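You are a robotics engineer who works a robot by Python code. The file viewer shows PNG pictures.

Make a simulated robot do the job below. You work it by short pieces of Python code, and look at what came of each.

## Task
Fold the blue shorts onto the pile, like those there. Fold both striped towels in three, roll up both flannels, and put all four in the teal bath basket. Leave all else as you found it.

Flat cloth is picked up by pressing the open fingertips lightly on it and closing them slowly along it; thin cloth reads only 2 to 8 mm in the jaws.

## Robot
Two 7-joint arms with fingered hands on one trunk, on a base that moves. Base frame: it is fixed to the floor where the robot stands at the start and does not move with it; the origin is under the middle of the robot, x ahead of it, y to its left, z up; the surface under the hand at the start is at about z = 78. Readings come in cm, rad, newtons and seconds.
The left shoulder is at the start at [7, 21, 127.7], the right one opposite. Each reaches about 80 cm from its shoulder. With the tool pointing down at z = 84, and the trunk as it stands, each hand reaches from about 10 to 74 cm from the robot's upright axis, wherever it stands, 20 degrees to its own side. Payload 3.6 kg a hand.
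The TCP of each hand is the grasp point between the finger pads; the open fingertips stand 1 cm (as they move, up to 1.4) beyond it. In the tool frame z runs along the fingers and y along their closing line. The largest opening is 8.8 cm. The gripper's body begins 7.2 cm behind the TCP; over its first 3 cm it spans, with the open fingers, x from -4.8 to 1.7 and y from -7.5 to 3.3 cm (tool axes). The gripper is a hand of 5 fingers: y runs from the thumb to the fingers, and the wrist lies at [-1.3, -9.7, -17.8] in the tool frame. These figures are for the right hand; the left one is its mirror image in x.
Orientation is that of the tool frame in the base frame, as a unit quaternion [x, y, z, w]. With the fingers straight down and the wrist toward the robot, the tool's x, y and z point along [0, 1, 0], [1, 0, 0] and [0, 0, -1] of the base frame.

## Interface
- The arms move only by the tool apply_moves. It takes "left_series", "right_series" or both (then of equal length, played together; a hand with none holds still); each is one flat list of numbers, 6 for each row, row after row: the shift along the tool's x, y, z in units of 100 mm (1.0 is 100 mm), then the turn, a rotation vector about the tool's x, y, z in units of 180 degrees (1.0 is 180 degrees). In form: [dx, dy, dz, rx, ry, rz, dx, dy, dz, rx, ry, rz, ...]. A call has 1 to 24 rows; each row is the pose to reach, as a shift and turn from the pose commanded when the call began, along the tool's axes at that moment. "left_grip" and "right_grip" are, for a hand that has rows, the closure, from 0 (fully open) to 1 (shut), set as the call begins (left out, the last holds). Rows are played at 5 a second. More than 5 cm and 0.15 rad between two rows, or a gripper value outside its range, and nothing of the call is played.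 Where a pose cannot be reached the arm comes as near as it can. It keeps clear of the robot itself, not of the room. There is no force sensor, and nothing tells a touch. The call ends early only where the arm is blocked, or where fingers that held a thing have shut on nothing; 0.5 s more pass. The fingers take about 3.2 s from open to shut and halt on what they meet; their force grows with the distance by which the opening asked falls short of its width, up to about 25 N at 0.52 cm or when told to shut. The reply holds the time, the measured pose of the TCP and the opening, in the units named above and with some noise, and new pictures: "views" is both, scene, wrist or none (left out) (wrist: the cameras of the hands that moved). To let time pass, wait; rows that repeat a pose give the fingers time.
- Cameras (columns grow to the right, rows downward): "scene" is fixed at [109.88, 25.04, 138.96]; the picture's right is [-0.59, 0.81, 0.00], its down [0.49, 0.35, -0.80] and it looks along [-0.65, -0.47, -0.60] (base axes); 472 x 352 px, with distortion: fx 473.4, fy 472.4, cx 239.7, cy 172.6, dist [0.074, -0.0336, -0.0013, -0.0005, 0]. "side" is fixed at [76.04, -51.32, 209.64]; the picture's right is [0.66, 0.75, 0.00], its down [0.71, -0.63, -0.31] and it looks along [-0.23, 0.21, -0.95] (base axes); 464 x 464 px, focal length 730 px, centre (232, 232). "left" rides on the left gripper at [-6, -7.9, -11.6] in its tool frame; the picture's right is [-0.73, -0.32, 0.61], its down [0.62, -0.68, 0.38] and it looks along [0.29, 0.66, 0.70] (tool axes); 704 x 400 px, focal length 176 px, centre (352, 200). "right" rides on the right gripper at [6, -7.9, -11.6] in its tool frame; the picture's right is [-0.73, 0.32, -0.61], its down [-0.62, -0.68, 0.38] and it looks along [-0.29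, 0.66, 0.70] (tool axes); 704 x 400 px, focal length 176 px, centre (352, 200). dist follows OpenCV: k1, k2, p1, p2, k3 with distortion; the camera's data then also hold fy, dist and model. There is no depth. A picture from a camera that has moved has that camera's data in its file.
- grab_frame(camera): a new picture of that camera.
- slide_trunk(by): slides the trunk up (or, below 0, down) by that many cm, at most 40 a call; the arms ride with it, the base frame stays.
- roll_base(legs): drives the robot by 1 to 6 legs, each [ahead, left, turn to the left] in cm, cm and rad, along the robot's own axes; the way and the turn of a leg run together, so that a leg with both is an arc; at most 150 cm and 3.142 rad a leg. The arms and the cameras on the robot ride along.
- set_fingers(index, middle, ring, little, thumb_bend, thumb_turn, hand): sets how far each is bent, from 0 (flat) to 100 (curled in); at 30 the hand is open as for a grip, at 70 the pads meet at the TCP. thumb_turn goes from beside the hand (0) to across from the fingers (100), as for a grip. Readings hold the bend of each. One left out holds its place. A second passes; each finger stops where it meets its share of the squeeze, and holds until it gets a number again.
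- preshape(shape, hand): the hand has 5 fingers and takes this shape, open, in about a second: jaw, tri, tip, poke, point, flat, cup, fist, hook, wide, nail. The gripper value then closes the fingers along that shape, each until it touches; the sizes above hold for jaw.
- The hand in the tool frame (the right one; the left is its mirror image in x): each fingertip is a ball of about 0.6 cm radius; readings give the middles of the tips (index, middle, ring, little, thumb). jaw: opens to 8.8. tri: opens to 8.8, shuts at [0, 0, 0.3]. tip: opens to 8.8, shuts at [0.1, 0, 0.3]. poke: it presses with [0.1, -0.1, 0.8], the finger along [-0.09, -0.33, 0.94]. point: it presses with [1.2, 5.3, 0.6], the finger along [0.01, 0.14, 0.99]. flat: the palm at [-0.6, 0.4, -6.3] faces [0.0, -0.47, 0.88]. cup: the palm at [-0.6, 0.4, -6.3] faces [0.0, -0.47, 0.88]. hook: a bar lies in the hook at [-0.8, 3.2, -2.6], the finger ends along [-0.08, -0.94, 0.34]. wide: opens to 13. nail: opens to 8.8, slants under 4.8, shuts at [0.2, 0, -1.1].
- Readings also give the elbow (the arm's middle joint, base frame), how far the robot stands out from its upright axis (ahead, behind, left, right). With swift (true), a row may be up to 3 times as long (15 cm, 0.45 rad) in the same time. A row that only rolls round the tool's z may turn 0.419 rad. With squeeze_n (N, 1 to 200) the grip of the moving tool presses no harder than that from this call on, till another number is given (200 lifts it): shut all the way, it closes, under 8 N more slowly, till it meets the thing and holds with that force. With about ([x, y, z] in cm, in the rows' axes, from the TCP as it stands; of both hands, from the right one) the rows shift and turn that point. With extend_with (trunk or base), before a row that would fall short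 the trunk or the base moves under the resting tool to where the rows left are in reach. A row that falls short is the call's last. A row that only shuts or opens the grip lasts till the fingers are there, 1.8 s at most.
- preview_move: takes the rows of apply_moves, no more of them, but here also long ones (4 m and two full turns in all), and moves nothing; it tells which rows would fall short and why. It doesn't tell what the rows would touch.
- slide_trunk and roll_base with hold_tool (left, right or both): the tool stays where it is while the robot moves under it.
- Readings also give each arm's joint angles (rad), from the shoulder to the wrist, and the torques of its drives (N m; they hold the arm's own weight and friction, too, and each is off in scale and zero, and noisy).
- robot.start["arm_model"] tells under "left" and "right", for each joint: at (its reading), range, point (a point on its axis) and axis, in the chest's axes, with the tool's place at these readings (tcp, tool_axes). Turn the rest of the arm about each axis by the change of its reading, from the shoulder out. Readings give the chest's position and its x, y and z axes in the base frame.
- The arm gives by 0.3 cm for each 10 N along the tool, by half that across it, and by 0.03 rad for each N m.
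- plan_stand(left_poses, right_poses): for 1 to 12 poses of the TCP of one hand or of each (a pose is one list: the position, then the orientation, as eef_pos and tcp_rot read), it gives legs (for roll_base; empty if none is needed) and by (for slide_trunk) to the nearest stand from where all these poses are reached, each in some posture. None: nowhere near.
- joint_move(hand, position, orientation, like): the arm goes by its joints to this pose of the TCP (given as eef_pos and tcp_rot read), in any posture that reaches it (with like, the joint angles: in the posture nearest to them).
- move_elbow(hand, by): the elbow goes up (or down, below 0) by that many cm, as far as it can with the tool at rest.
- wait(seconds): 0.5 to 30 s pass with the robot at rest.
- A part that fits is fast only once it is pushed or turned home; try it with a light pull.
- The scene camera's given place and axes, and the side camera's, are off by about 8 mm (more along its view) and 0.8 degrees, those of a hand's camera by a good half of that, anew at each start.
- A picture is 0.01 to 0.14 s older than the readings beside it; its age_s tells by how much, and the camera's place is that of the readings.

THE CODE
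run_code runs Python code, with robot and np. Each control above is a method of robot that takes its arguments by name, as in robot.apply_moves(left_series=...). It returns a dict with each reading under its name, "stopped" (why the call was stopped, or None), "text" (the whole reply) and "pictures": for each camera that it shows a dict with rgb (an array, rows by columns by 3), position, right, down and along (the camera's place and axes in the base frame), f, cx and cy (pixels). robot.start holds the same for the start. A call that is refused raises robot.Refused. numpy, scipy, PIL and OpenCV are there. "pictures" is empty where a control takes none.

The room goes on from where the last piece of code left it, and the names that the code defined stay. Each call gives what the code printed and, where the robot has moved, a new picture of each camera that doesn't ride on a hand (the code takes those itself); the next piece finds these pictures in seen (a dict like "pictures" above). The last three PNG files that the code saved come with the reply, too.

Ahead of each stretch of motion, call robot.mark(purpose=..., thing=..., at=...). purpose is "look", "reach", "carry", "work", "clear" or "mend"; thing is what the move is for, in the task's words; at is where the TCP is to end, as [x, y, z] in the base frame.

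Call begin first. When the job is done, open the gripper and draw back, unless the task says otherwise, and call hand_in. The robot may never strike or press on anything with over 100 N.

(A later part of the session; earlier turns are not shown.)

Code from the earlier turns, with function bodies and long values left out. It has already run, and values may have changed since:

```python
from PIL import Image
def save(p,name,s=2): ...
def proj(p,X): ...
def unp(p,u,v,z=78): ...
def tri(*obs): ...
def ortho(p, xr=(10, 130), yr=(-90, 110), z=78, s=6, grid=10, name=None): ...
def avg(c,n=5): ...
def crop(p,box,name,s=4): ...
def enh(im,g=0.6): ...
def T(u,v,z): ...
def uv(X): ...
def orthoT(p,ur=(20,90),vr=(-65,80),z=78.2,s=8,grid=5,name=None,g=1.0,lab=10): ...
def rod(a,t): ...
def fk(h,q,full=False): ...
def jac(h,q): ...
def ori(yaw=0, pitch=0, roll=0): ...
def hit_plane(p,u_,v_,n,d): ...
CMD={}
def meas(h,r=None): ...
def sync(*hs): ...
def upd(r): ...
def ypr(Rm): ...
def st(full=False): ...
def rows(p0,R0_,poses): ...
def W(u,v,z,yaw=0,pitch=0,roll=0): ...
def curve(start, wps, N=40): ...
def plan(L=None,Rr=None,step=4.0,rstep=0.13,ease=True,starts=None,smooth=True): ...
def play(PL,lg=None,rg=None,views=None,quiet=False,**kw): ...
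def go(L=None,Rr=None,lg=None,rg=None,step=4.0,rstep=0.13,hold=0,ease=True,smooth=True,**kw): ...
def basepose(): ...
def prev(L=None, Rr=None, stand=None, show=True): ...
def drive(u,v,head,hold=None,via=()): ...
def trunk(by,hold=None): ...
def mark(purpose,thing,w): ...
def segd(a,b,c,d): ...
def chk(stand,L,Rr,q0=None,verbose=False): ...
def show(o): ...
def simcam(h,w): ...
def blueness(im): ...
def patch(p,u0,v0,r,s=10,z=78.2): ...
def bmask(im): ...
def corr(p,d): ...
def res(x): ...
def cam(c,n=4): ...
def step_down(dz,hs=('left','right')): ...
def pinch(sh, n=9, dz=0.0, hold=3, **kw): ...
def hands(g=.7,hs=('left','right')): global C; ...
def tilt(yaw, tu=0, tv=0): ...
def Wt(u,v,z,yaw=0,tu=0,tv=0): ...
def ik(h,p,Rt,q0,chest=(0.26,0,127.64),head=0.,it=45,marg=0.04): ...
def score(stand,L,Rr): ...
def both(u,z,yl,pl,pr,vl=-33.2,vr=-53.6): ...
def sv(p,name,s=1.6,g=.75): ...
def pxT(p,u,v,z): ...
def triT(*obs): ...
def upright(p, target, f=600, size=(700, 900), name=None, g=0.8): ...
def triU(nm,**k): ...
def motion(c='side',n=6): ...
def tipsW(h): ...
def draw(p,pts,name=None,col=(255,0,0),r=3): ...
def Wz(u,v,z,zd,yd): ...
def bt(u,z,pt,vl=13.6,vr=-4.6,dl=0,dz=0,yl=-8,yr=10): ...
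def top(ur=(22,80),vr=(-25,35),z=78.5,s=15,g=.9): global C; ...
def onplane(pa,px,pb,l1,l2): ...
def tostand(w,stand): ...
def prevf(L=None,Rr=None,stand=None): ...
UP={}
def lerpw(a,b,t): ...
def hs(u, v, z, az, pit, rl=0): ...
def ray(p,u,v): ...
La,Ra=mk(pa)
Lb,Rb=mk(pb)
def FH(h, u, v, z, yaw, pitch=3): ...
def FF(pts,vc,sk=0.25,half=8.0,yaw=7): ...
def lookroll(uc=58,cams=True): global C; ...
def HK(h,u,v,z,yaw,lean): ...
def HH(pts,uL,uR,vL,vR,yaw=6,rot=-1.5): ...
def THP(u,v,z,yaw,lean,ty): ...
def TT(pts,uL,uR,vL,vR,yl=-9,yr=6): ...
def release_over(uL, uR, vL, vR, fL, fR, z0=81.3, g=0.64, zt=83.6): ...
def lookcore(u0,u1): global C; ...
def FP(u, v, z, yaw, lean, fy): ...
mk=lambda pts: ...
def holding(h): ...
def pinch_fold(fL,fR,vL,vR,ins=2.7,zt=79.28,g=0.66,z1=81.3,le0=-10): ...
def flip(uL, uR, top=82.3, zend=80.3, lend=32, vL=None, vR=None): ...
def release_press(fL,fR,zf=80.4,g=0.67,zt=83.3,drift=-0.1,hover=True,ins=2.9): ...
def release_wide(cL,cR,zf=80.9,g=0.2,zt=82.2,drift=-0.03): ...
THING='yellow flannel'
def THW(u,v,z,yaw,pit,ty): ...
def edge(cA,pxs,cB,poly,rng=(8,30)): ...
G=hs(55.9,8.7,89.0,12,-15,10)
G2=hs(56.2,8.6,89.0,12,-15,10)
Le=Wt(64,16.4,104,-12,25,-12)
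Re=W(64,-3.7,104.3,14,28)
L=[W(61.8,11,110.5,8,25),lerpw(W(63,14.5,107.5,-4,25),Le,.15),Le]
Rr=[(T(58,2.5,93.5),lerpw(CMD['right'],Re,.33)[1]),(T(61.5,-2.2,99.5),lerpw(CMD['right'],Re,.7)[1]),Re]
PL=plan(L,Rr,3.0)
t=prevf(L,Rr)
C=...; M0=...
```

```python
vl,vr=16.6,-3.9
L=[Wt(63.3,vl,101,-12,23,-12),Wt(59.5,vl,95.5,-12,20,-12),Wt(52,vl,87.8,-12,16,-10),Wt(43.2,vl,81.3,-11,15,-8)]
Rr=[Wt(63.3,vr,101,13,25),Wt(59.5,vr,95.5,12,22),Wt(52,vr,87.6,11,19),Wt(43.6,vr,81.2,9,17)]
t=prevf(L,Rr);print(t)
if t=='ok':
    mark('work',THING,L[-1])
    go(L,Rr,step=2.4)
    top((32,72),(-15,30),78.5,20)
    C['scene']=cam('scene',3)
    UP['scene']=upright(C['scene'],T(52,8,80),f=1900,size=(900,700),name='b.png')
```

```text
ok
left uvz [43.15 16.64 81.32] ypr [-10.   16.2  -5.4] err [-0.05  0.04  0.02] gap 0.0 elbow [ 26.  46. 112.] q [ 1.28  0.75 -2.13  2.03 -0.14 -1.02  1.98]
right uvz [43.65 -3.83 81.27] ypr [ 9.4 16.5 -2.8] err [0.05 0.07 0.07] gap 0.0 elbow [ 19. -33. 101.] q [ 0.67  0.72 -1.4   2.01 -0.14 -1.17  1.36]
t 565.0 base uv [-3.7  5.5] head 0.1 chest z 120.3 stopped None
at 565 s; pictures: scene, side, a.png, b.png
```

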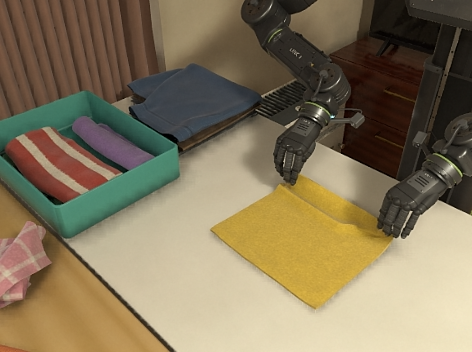

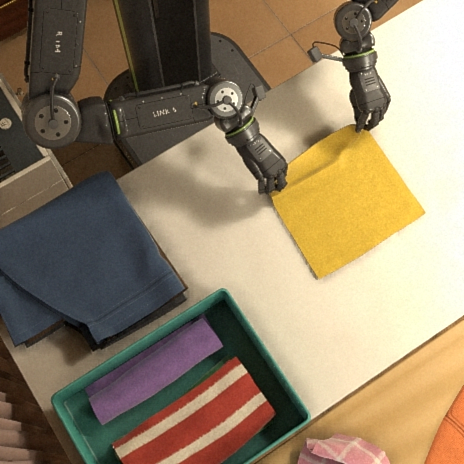

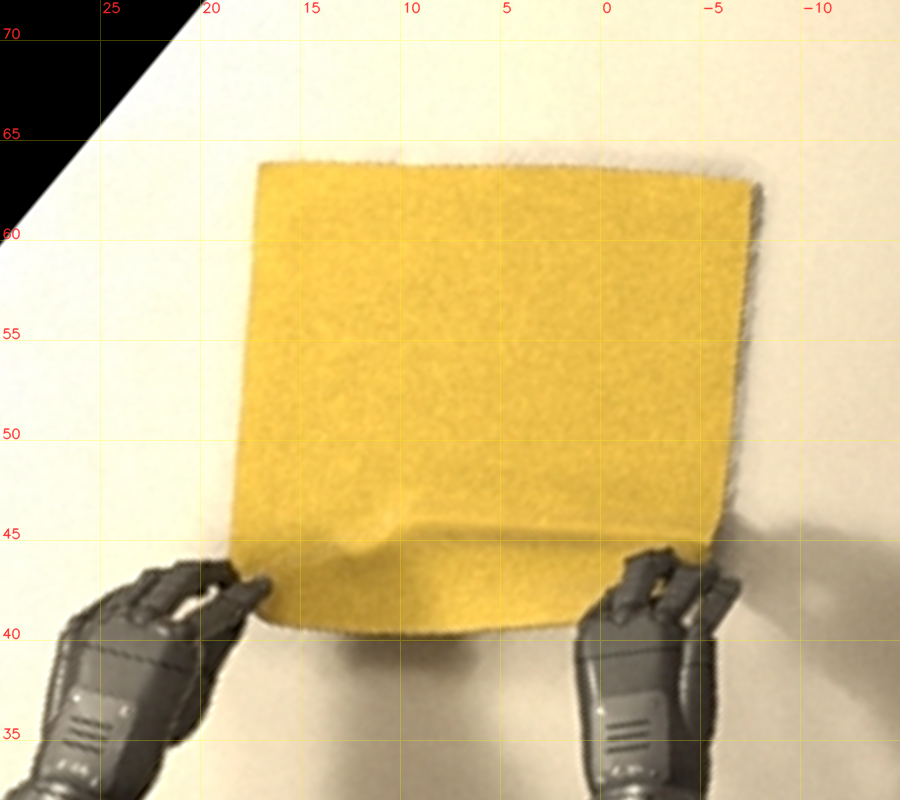

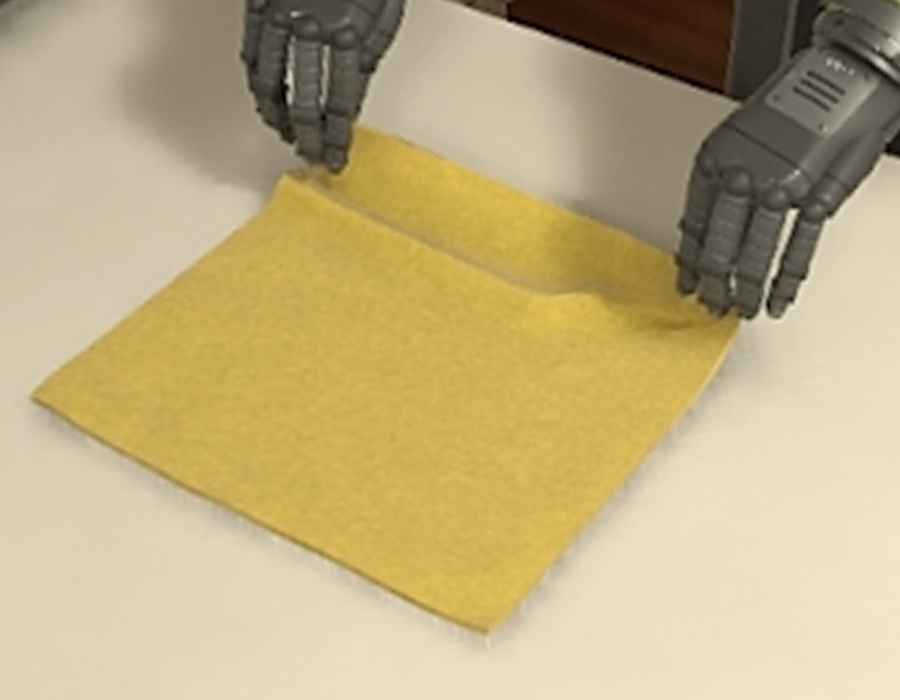

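```python
L0=[Wt(41.4,16.9,80.9,-11,17,-7)];R0=[Wt(41.4,-3.8,80.9,9,18)]
La=[Wt(40.4,17.0,81.5,-11,15,-6)];Ra=[Wt(40.2,-3.8,81.5,9,16)]
Lb=[Wt(39.3,17.0,83.0,-10,9,-3),Wt(41.8,16.2,83.8,-9,0)]
Rb=[Wt(38.7,-3.6,83.0,8,10),Wt(41.2,-2.5,83.8,6,0)]
t=prevf(L0+La+Lb+[Wt(42.4,16,78.95,-9,0)],R0+Ra+Rb+[Wt(41.7,-2.4,78.95,6,0)]);print(t)
if t=='ok':
    mark('work',THING,L0[-1])
    play(plan(L0,R0,step=0.8,ease=False),quiet=True)
    mark('reach',THING,Lb[-1])
    Pa=plan(La,Ra,step=0.25,ease=False)
    Pb=plan(Lb,Rb,step=1.0,starts={'left':La[-1],'right':Ra[-1]})
    play({h:Pa[h]+Pb[h] for h in Pa},0.6,0.6)
    top((32,72),(-15,30),78.5,20)
    C={c:cam(c,3) for c in ('left','right','scene')}
    a=orthoT(C['left'],(33,52),(6,24),z=78.5,s=28,name=None,g=.8);b=orthoT(C['right'],(33,52),(-10,8),z=78.5,s=28,name=None,g=.8)
    Image.fromarray(np.hstack([a,b])).save('c.png')
```

```text
Traceback (most recent call last):
  File "code228", line 2, in <module>
    La=[Wt(40.4,17.0,81.5,-11,15,-6)];Ra=[Wt(40.2,-3.8,81.5,9,16)]
        ~~^^^^^^^^^^^^^^^^^^^^^^^^^^
  File "code25", line 5, in Wt
    def Wt(u,v,z,yaw=0,tu=0,tv=0): return (T(u,v,z),tilt(yaw,tu,tv))
                                                    ~~~~^^^^^^^^^^^
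  File "code25", line 4, in tilt
    return R.from_rotvec(np.radians(-tu*V+tv*U)).as_matrix()@ori(yaw)
                                                             ~~~^^^^^
  File "code6", line 65, in ori
    return rod(Z,TH+np.radians(yaw))@rod(np.array([0,-1.,0]),np.radians(pitch))@rod(np.array([1.,0,0]),np.radians(roll))@R0
           ~~~~~~~~~~~~~~~~~~~~~~~~~~~~~~~~~~~~~~~~~~~~~~~~~~~~~~~~~~~~~~~~~~~~~~~~~~~~~~~~~~~~~~~~~~~~~~~~~~~~~~~~~~~~~^~~
ValueError: setting an array element with a sequence. The requested array has an inhomogeneous shape after 3 dimensions. The detected shape was (1, 2, 3) + inhomogeneous part.
at 565 s; pictures: none, as the robot has not moved
```

```python
R0=np.array([[0,1.,0],[1,0,0],[0,0,-1]])
assert np.abs(tilt(9,17)-CMD['right'][1]).max()<1e-3
Lq=[Wt(41.4,16.9,80.9,-11,17,-7)];Rq=[Wt(41.4,-3.8,80.9,9,18)]
La=[Wt(40.4,17.0,81.5,-11,15,-6)];Ra=[Wt(40.2,-3.8,81.5,9,16)]
Lb=[Wt(39.3,17.0,83.0,-10,9,-3),Wt(41.8,16.2,83.8,-9,0)]
Rb=[Wt(38.7,-3.6,83.0,8,10),Wt(41.2,-2.5,83.8,6,0)]
t=prevf(Lq+La+Lb+[Wt(42.4,16,78.95,-9,0)],Rq+Ra+Rb+[Wt(41.7,-2.4,78.95,6,0)]);print(t)
if t=='ok':
    mark('work',THING,Lq[-1])
    play(plan(Lq,Rq,step=0.8,ease=False),quiet=True)
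    mark('reach',THING,Lb[-1])
    Pa=plan(La,Ra,step=0.25,ease=False)
    Pb=plan(Lb,Rb,step=1.0,starts={'left':La[-1],'right':Ra[-1]})
    play({h:Pa[h]+Pb[h] for h in Pa},0.6,0.6)
    top((32,72),(-15,30),78.5,20)
    C={c:cam(c,3) for c in ('left','right','scene')}
    a=orthoT(C['left'],(33,52),(6,24),z=78.5,s=28,name=None,g=.8);b=orthoT(C['right'],(33,52),(-10,8),z=78.5,s=28,name=None,g=.8)
    Image.fromarray(np.hstack([a,b])).save('c.png')
```

```text
ok
left uvz [41.79 16.29 83.83] ypr [-9.   0.2  0. ] err [-0.01  0.09  0.03] gap 3.55 elbow [ 28.  44. 116.] q [ 1.45  0.69 -2.1   2.08  0.42 -1.08  1.7 ]
right uvz [41.25 -2.43 83.92] ypr [ 6.1  0.2 -0.1] err [0.05 0.07 0.12] gap 3.6 elbow [ 21. -32. 102.] q [ 0.76  0.67 -1.31  2.07  0.29 -1.38  1.24]
t 569.4 base uv [-3.7  5.5] head 0.1 chest z 120.35 stopped None
at 569 s; pictures: scene, side, a.png, b.png, c.png
```

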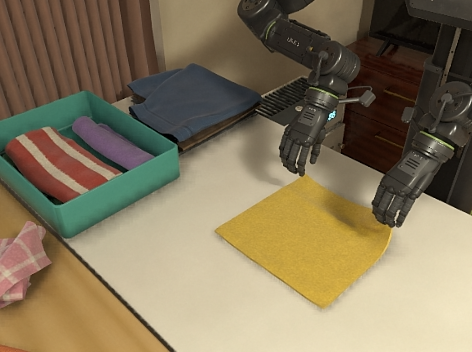

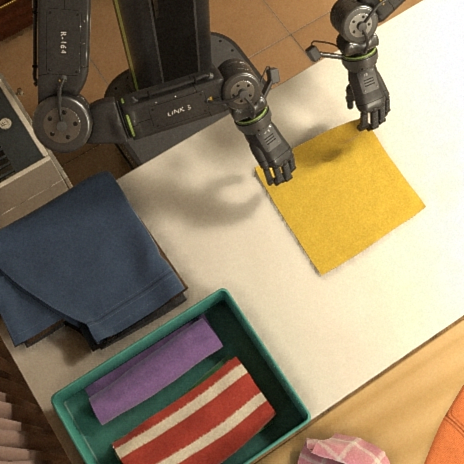

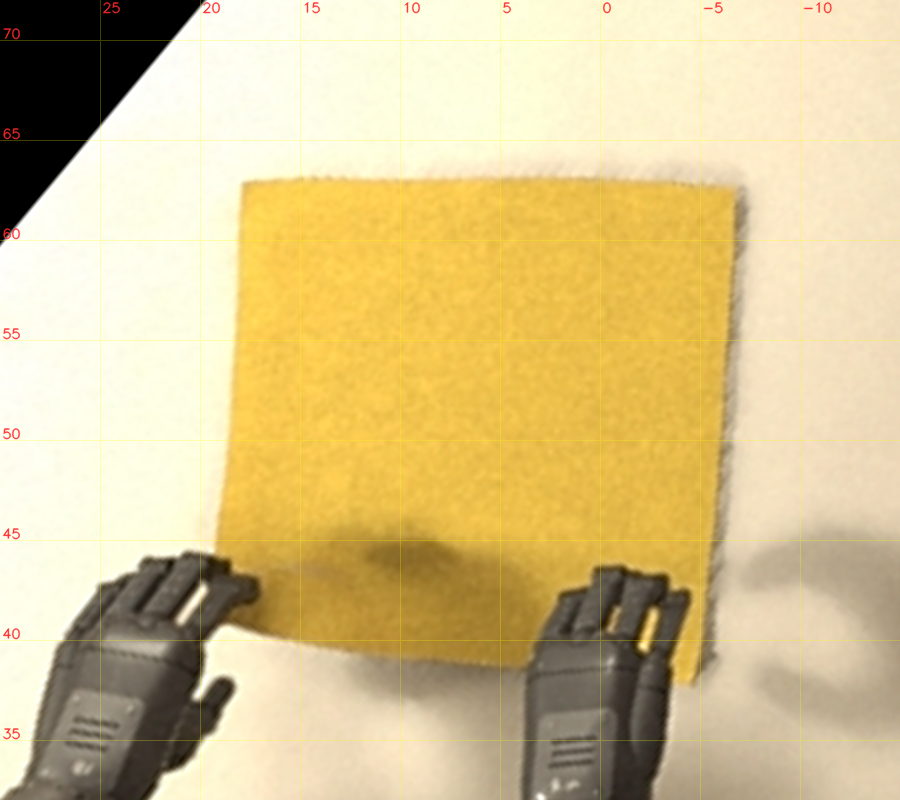

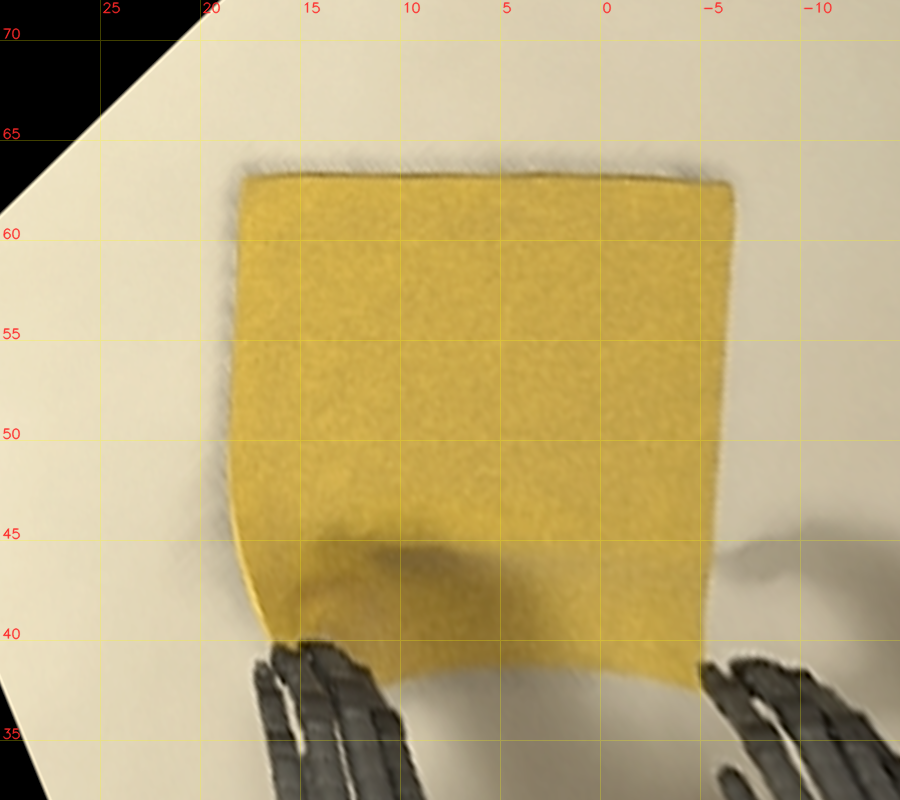

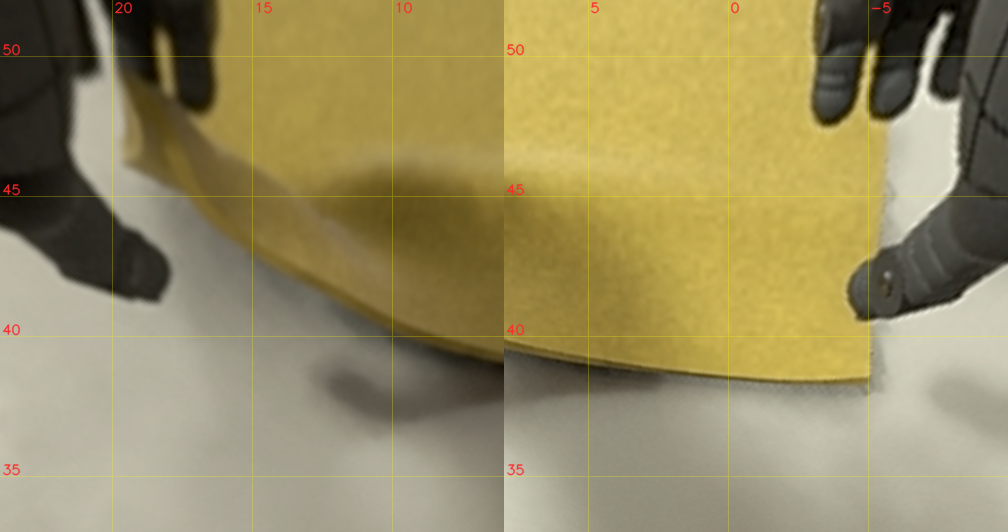

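```python
C={c:cam(c,4) for c in ('left','right','scene','side')}
M0=T(42,16,81)
UP['left']=upright(C['left'],M0,f=600,size=(800,700),name='a.png',g=.8)
UP['right']=upright(C['right'],M0,f=800,size=(800,700),name='b.png',g=.8)
UP['scene']=upright(C['scene'],M0,f=4500,size=(800,700),name='c.png',g=.8)
print([uv(x).round(1).tolist() for x in tipsW('left')])
```

```text
[[43.9, 15.5, 83.6], [44.2, 16.8, 83.6], [44.5, 18.1, 83.8], [44.9, 19.4, 84.8], [39.4, 16.7, 83.6]]
at 569 s; pictures: a.png, b.png, c.png
```

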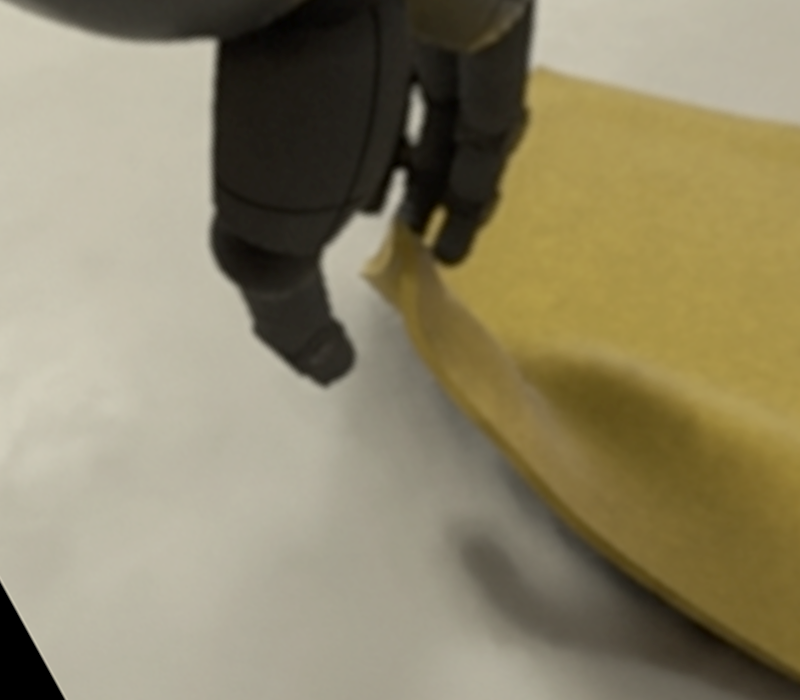

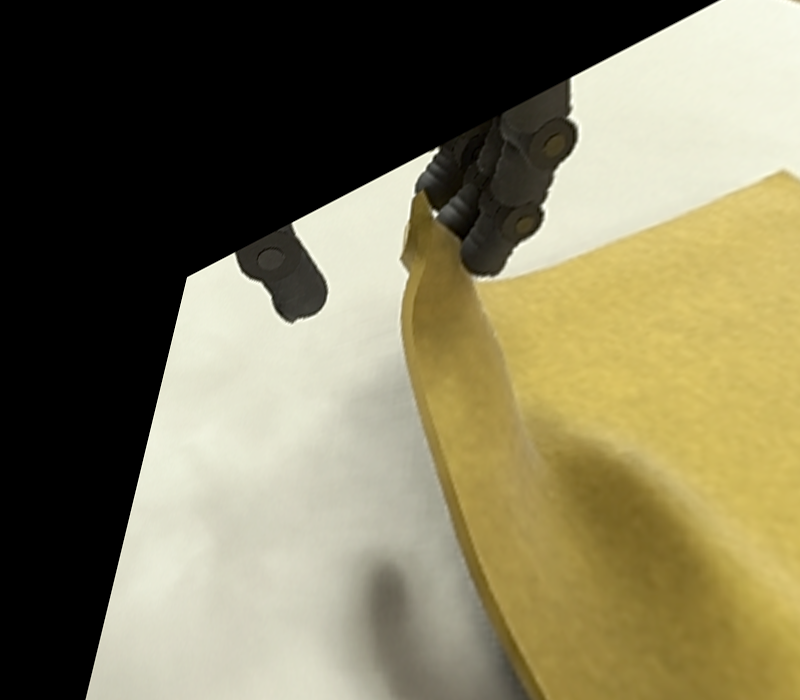

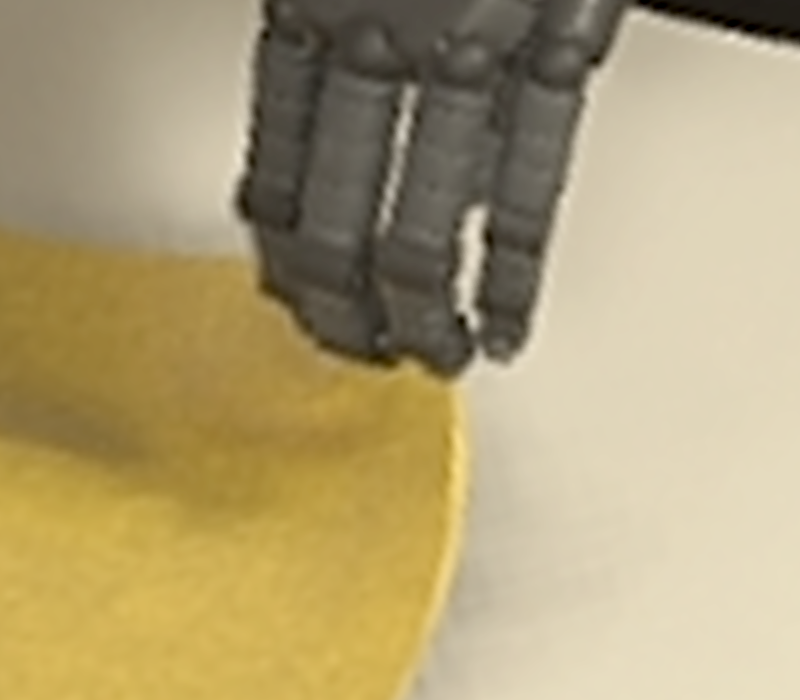

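```python
L=[Wt(39.6,17.0,82.6,-9,0),Wt(37.4,17.4,80.6,-9,-2),Wt(35.8,17.5,80.3,-9,-2),Wt(36.3,17.2,82.5,-9,0),Wt(41.3,16.3,83,-9,0)]
t=prevf(L);print(t)
if t=='ok':
    mark('mend',THING,L[2])
    go(L,None,step=1.3)
    top((32,72),(-15,30),78.5,20)
    C={c:cam(c,3) for c in ('left','right','scene')}
    a=orthoT(C['left'],(33,52),(6,24),z=78.5,s=28,name=None,g=.8);b=orthoT(C['right'],(33,52),(-10,8),z=78.5,s=28,name=None,g=.8)
    Image.fromarray(np.hstack([a,b])).save('c.png')
```

```text
ok
left uvz [41.28 16.41 83.04] ypr [-9.  -0.1 -0.1] err [-0.02  0.11  0.04] gap 3.51 elbow [ 28.  44. 115.] q [ 1.43  0.69 -2.1   2.08  0.4  -1.08  1.71]
right uvz [41.25 -2.44 83.93] ypr [ 6.1  0.2 -0.1] err [0.05 0.06 0.13] gap 3.6 elbow [ 21. -32. 102.] q [ 0.76  0.67 -1.31  2.08  0.29 -1.39  1.24]
t 572.4 base uv [-3.7  5.5] head 0.1 chest z 120.26 stopped None
at 572 s; pictures: scene, side, a.png, b.png, c.png
```

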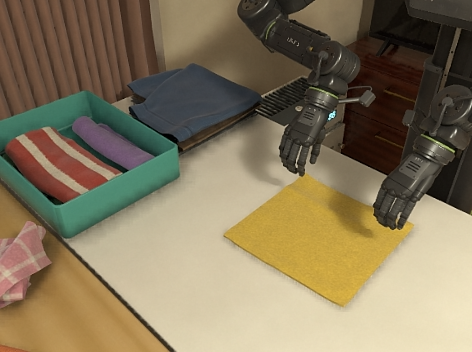

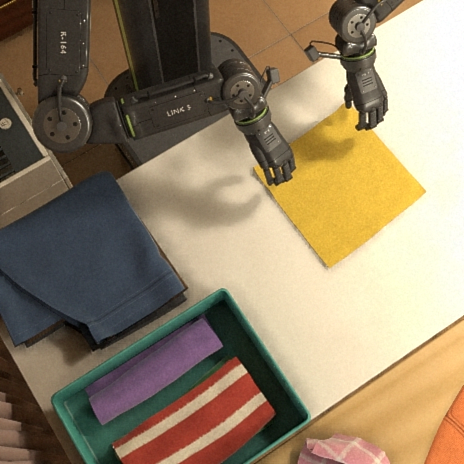

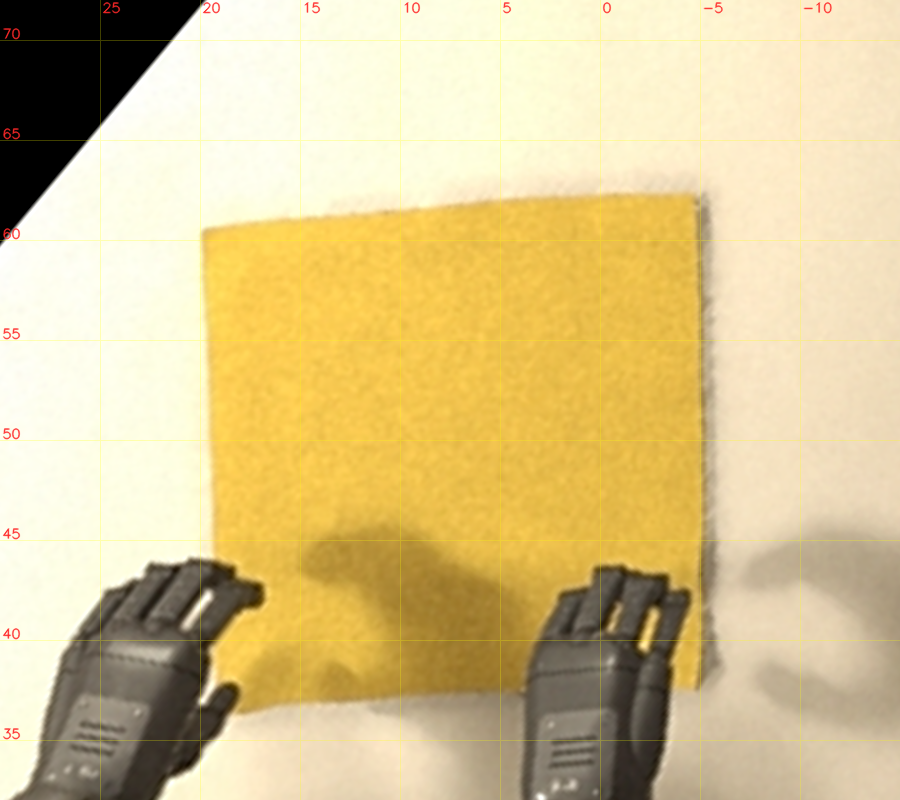

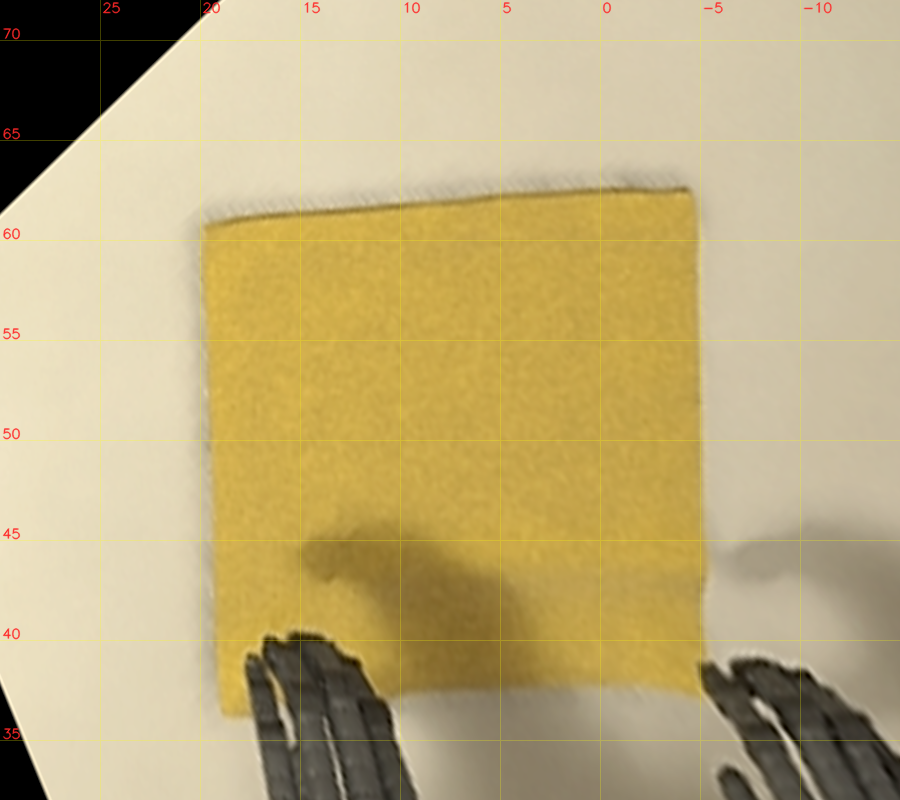

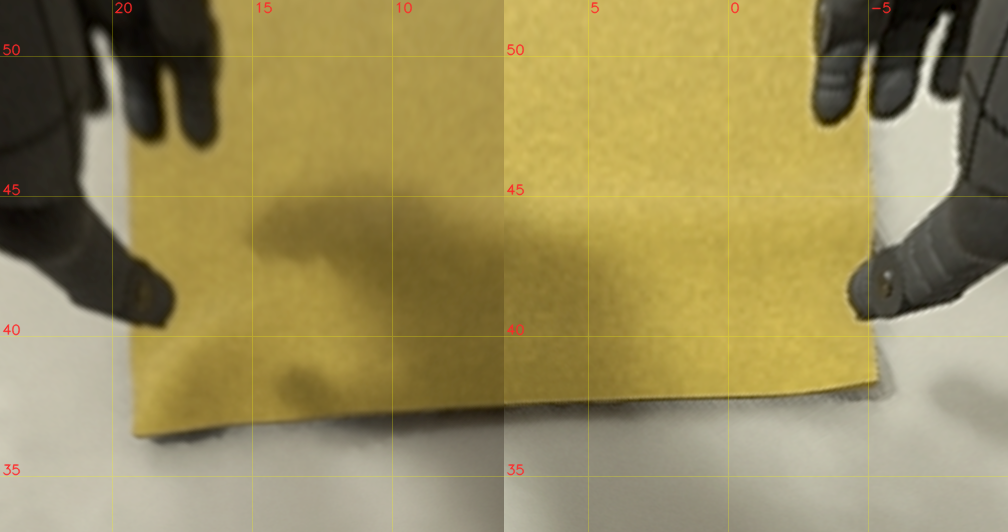

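```python
GL=Wt(40.05,16.2,78.95,-7,0);GR=Wt(41.15,-2.0,78.95,8,0)
La=[Wt(40.2,16.2,81,-7,0),GL];Ra=[Wt(41.15,-2.1,81.3,8,0),GR]
t=prevf(La,Ra);print(t)
pts=[(43.0,83,2),(43.2,92,9),(43.8,100,18),(46.5,101,19),(51,96,19),(57,89.5,21),(61.5,85,24)]
vl,vr=16.0,-2.1
Ll=[Wt(u-(1 if i==0 else .3 if i==1 else 0),vl,z,-9,le) for i,(u,z,le) in enumerate(pts)];Rl=[Wt(u,vr,z,6,le) for u,z,le in pts]
print(prevf(La+Ll,Ra+Rl))
if t=='ok':
    mark('reach',THING,GL)
    go(La,Ra,step=1.3,quiet=True)
    pinch({'left':1.5,'right':1.5},n=8,hold=2,quiet=True)
    st(True)
    hands()
    C['scene']=cam('scene',4)
    UP['scene']=upright(C['scene'],T(45,8,79.5),f=2400,size=(900,700),name='c.png')
```

```text
ok
ok
left uvz [41.47 16.02 79.26] ypr [-7.2 -0.1 -0.2] err [-0.07 -0.    0.31] gap 0.0 elbow [ 28.  43. 113.] q [ 1.34  0.63 -2.12  1.96  0.33 -1.06  1.78]
   bend [69.0, 71.0, 72.0, 72.0, 70.0, 100.0] tips [[-0.44, 0.3, 0.46], [0.67, 0.27, 0.32], [2.31, -0.12, 0.03], [3.62, 0.01, -0.95], [-0.02, -0.91, 0.35]] tau [9.08, 0.54, 3.1, 0.12, -0.11, -0.25, 0.07]
right uvz [42.64 -1.73 79.23] ypr [ 8.   0.1 -0.1] err [0.   0.06 0.28] gap 0.0 elbow [ 21. -31. 101.] q [ 0.73  0.62 -1.35  1.9   0.24 -1.23  1.22]
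   bend [70.0, 71.0, 72.0, 72.0, 69.0, 100.0] tips [[0.5, 0.26, 0.4], [-1.12, 0.2, 0.27], [-2.28, -0.25, 0.01], [-3.59, -0.02, -1.03], [-0.08, -1.02, 0.24]] tau [8.13, 2.14, 3.29, 2.67, -0.22, -0.13, -0.1]
t 576.5 base uv [-3.7  5.5] head 0.1 chest z 120.34 stopped None
at 576 s; pictures: scene, side, a.png, b.png, c.png
```

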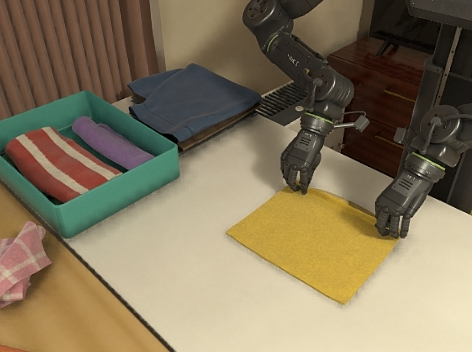

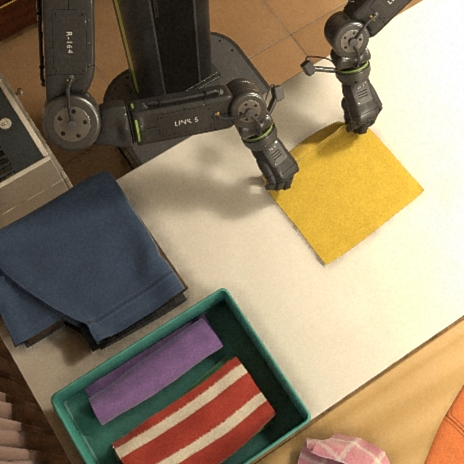

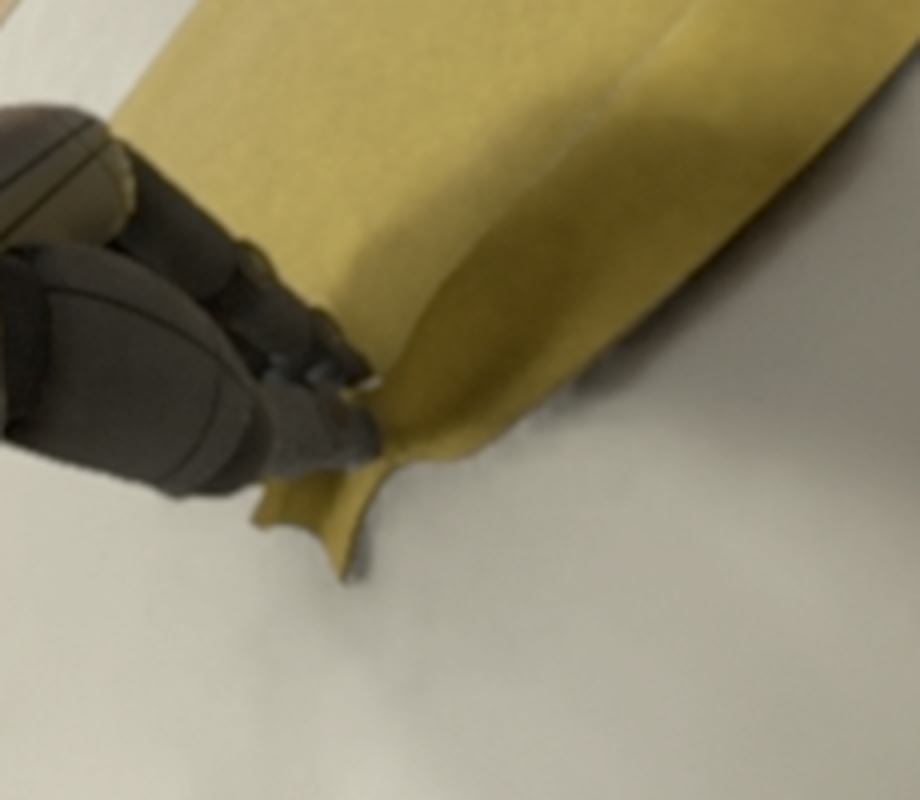

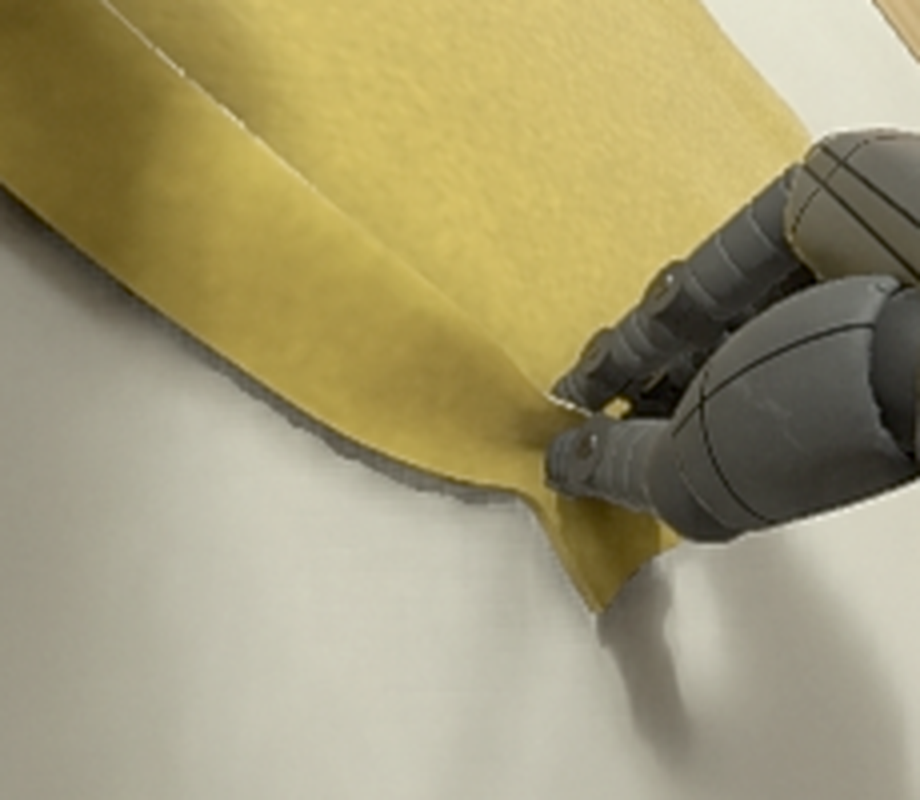

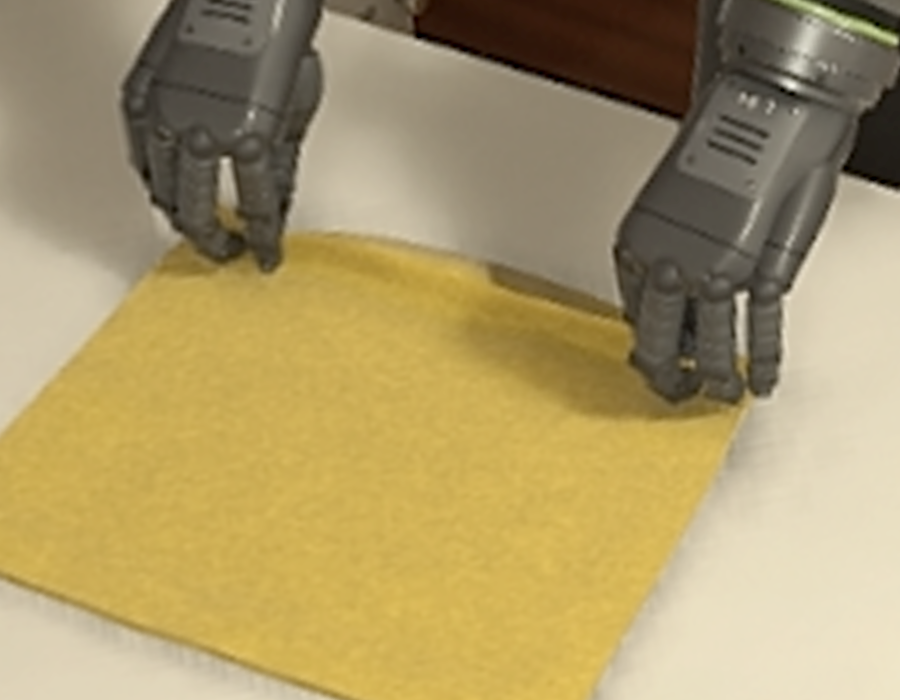

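```python
vl,vr=16.0,-2.0
pts=[(42.9,83,2),(43.0,92,8),(43.3,100,16),(45.7,101,17),(50,96,18),(56,89.5,20),(60.5,85,24)]
Ll=[Wt(u-(1 if i==0 else .3 if i==1 else 0),vl,z,-9,le) for i,(u,z,le) in enumerate(pts)];Rl=[Wt(u,vr,z,6,le) for u,z,le in pts]
t=prevf(Ll,Rl);print(t)
if t=='ok':
    mark('work',THING,Ll[-1])
    go(Ll,Rl,step=2.6)
    top((35,72),(-15,30),78.5,20)
    C['scene']=cam('scene',3)
    UP['scene']=upright(C['scene'],T(54,8,81),f=1900,size=(900,700),name='b.png')
    C['right']=cam('right',2)
    UP['right']=upright(C['right'],T(58,7,82),f=400,size=(900,700),name='c.png',g=.8)
```

```text
ok
left uvz [60.55 16.09 85.03] ypr [-9.9 23.6  3.8] err [0.05 0.09 0.03] gap 0.0 elbow [ 30.  39. 113.] q [ 1.36  0.5  -2.01  1.49  0.04 -0.83  1.81]
right uvz [60.54 -1.91 85.1 ] ypr [ 6.6 23.9 -2.9] err [0.04 0.09 0.1 ] gap 0.0 elbow [ 31. -25. 113.] q [ 1.36  0.42 -2.02  1.46  0.09 -0.91  1.84]
t 580.7 base uv [-3.7  5.5] head 0.1 chest z 120.42 stopped None
at 581 s; pictures: scene, side, a.png, b.png, c.png
```

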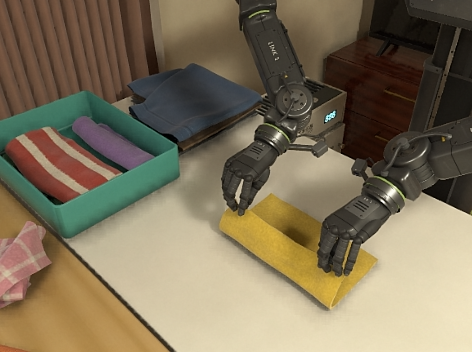

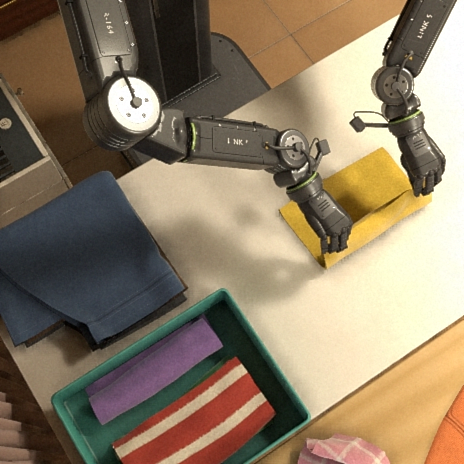

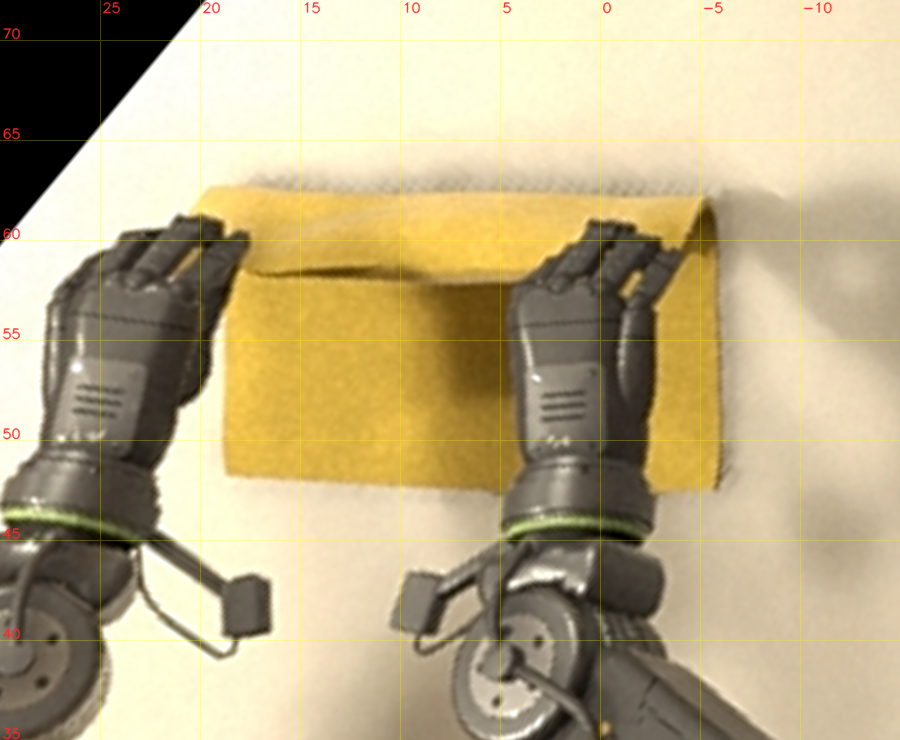

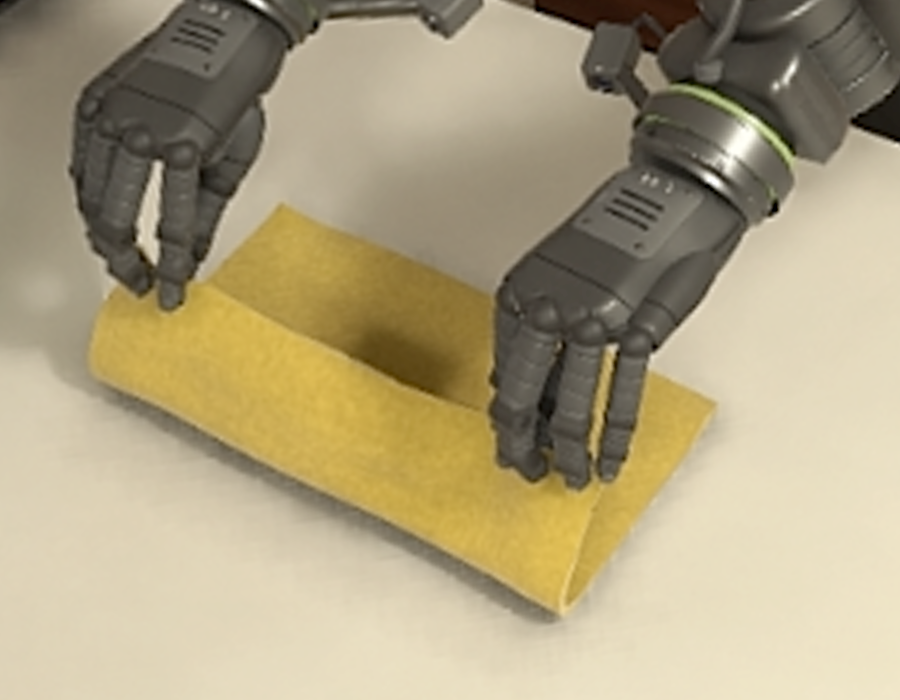

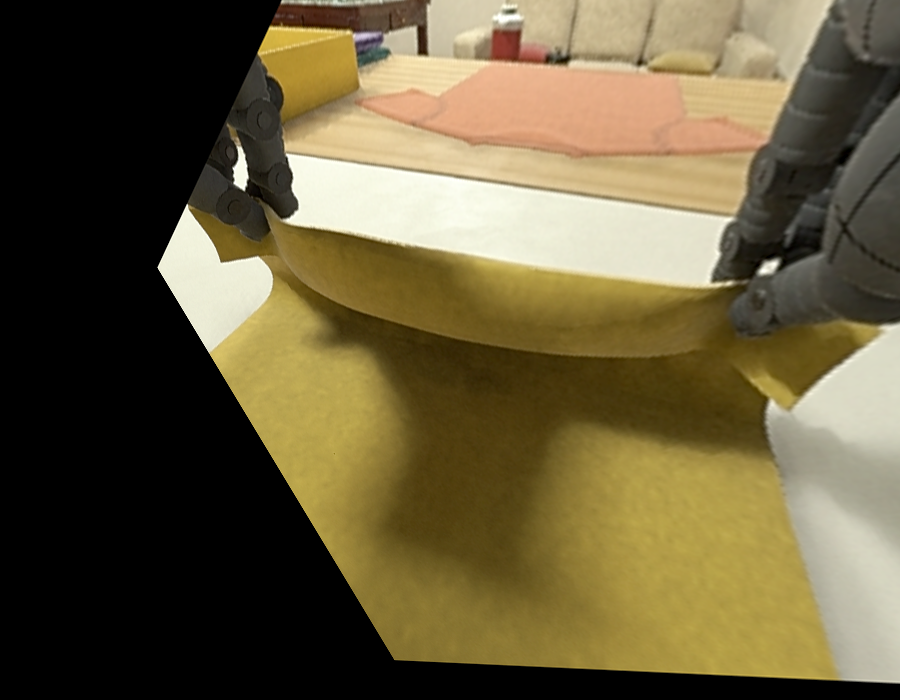

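```python
pts=[(63.2,83.8,38),(64.4,82.5,48),(63.8,81.7,50),(62.3,81.2,49)]
Ll=[Wt(u,15.9,z,-9,le) for u,z,le in pts];Rl=[Wt(u-.8,-2.2,z,6,le) for u,z,le in pts]
t=prevf(Ll,Rl);print(t)
print(prevf(Ll+[THP(62.3,15.5,83,-9,-4,-2.2),THP(62.3,15.5,79.28,-9,-12,-1)],Rl+[THP(61.5,-2.4,83,6,-4,-2.2),THP(61.5,-2.4,79.28,6,-12,-1)]))
if t=='ok':
    mark('work',THING,Ll[-1])
    go(Ll,Rl,step=1.0,rstep=0.09)
    lookroll(60)
```

```text
ok
ok
left uvz [62.29 15.97 81.18] ypr [-13.7  48.6  10.1] err [-0.01  0.07 -0.02] gap 0.0 elbow [ 28.  36. 105.] q [ 1.06  0.38 -1.96  1.18 -0.71 -1.02  2.24]
right uvz [61.56 -2.15 81.23] ypr [ 9.1 49.  -7. ] err [0.06 0.05 0.03] gap 0.0 elbow [ 29. -22. 105.] q [ 1.09  0.31 -2.03  1.18 -0.61 -1.12  2.25]
t 583.0 base uv [-3.7  5.5] head 0.1 chest z 120.4 stopped None
at 583 s; pictures: scene, side, a.png, b.png, c.png
```

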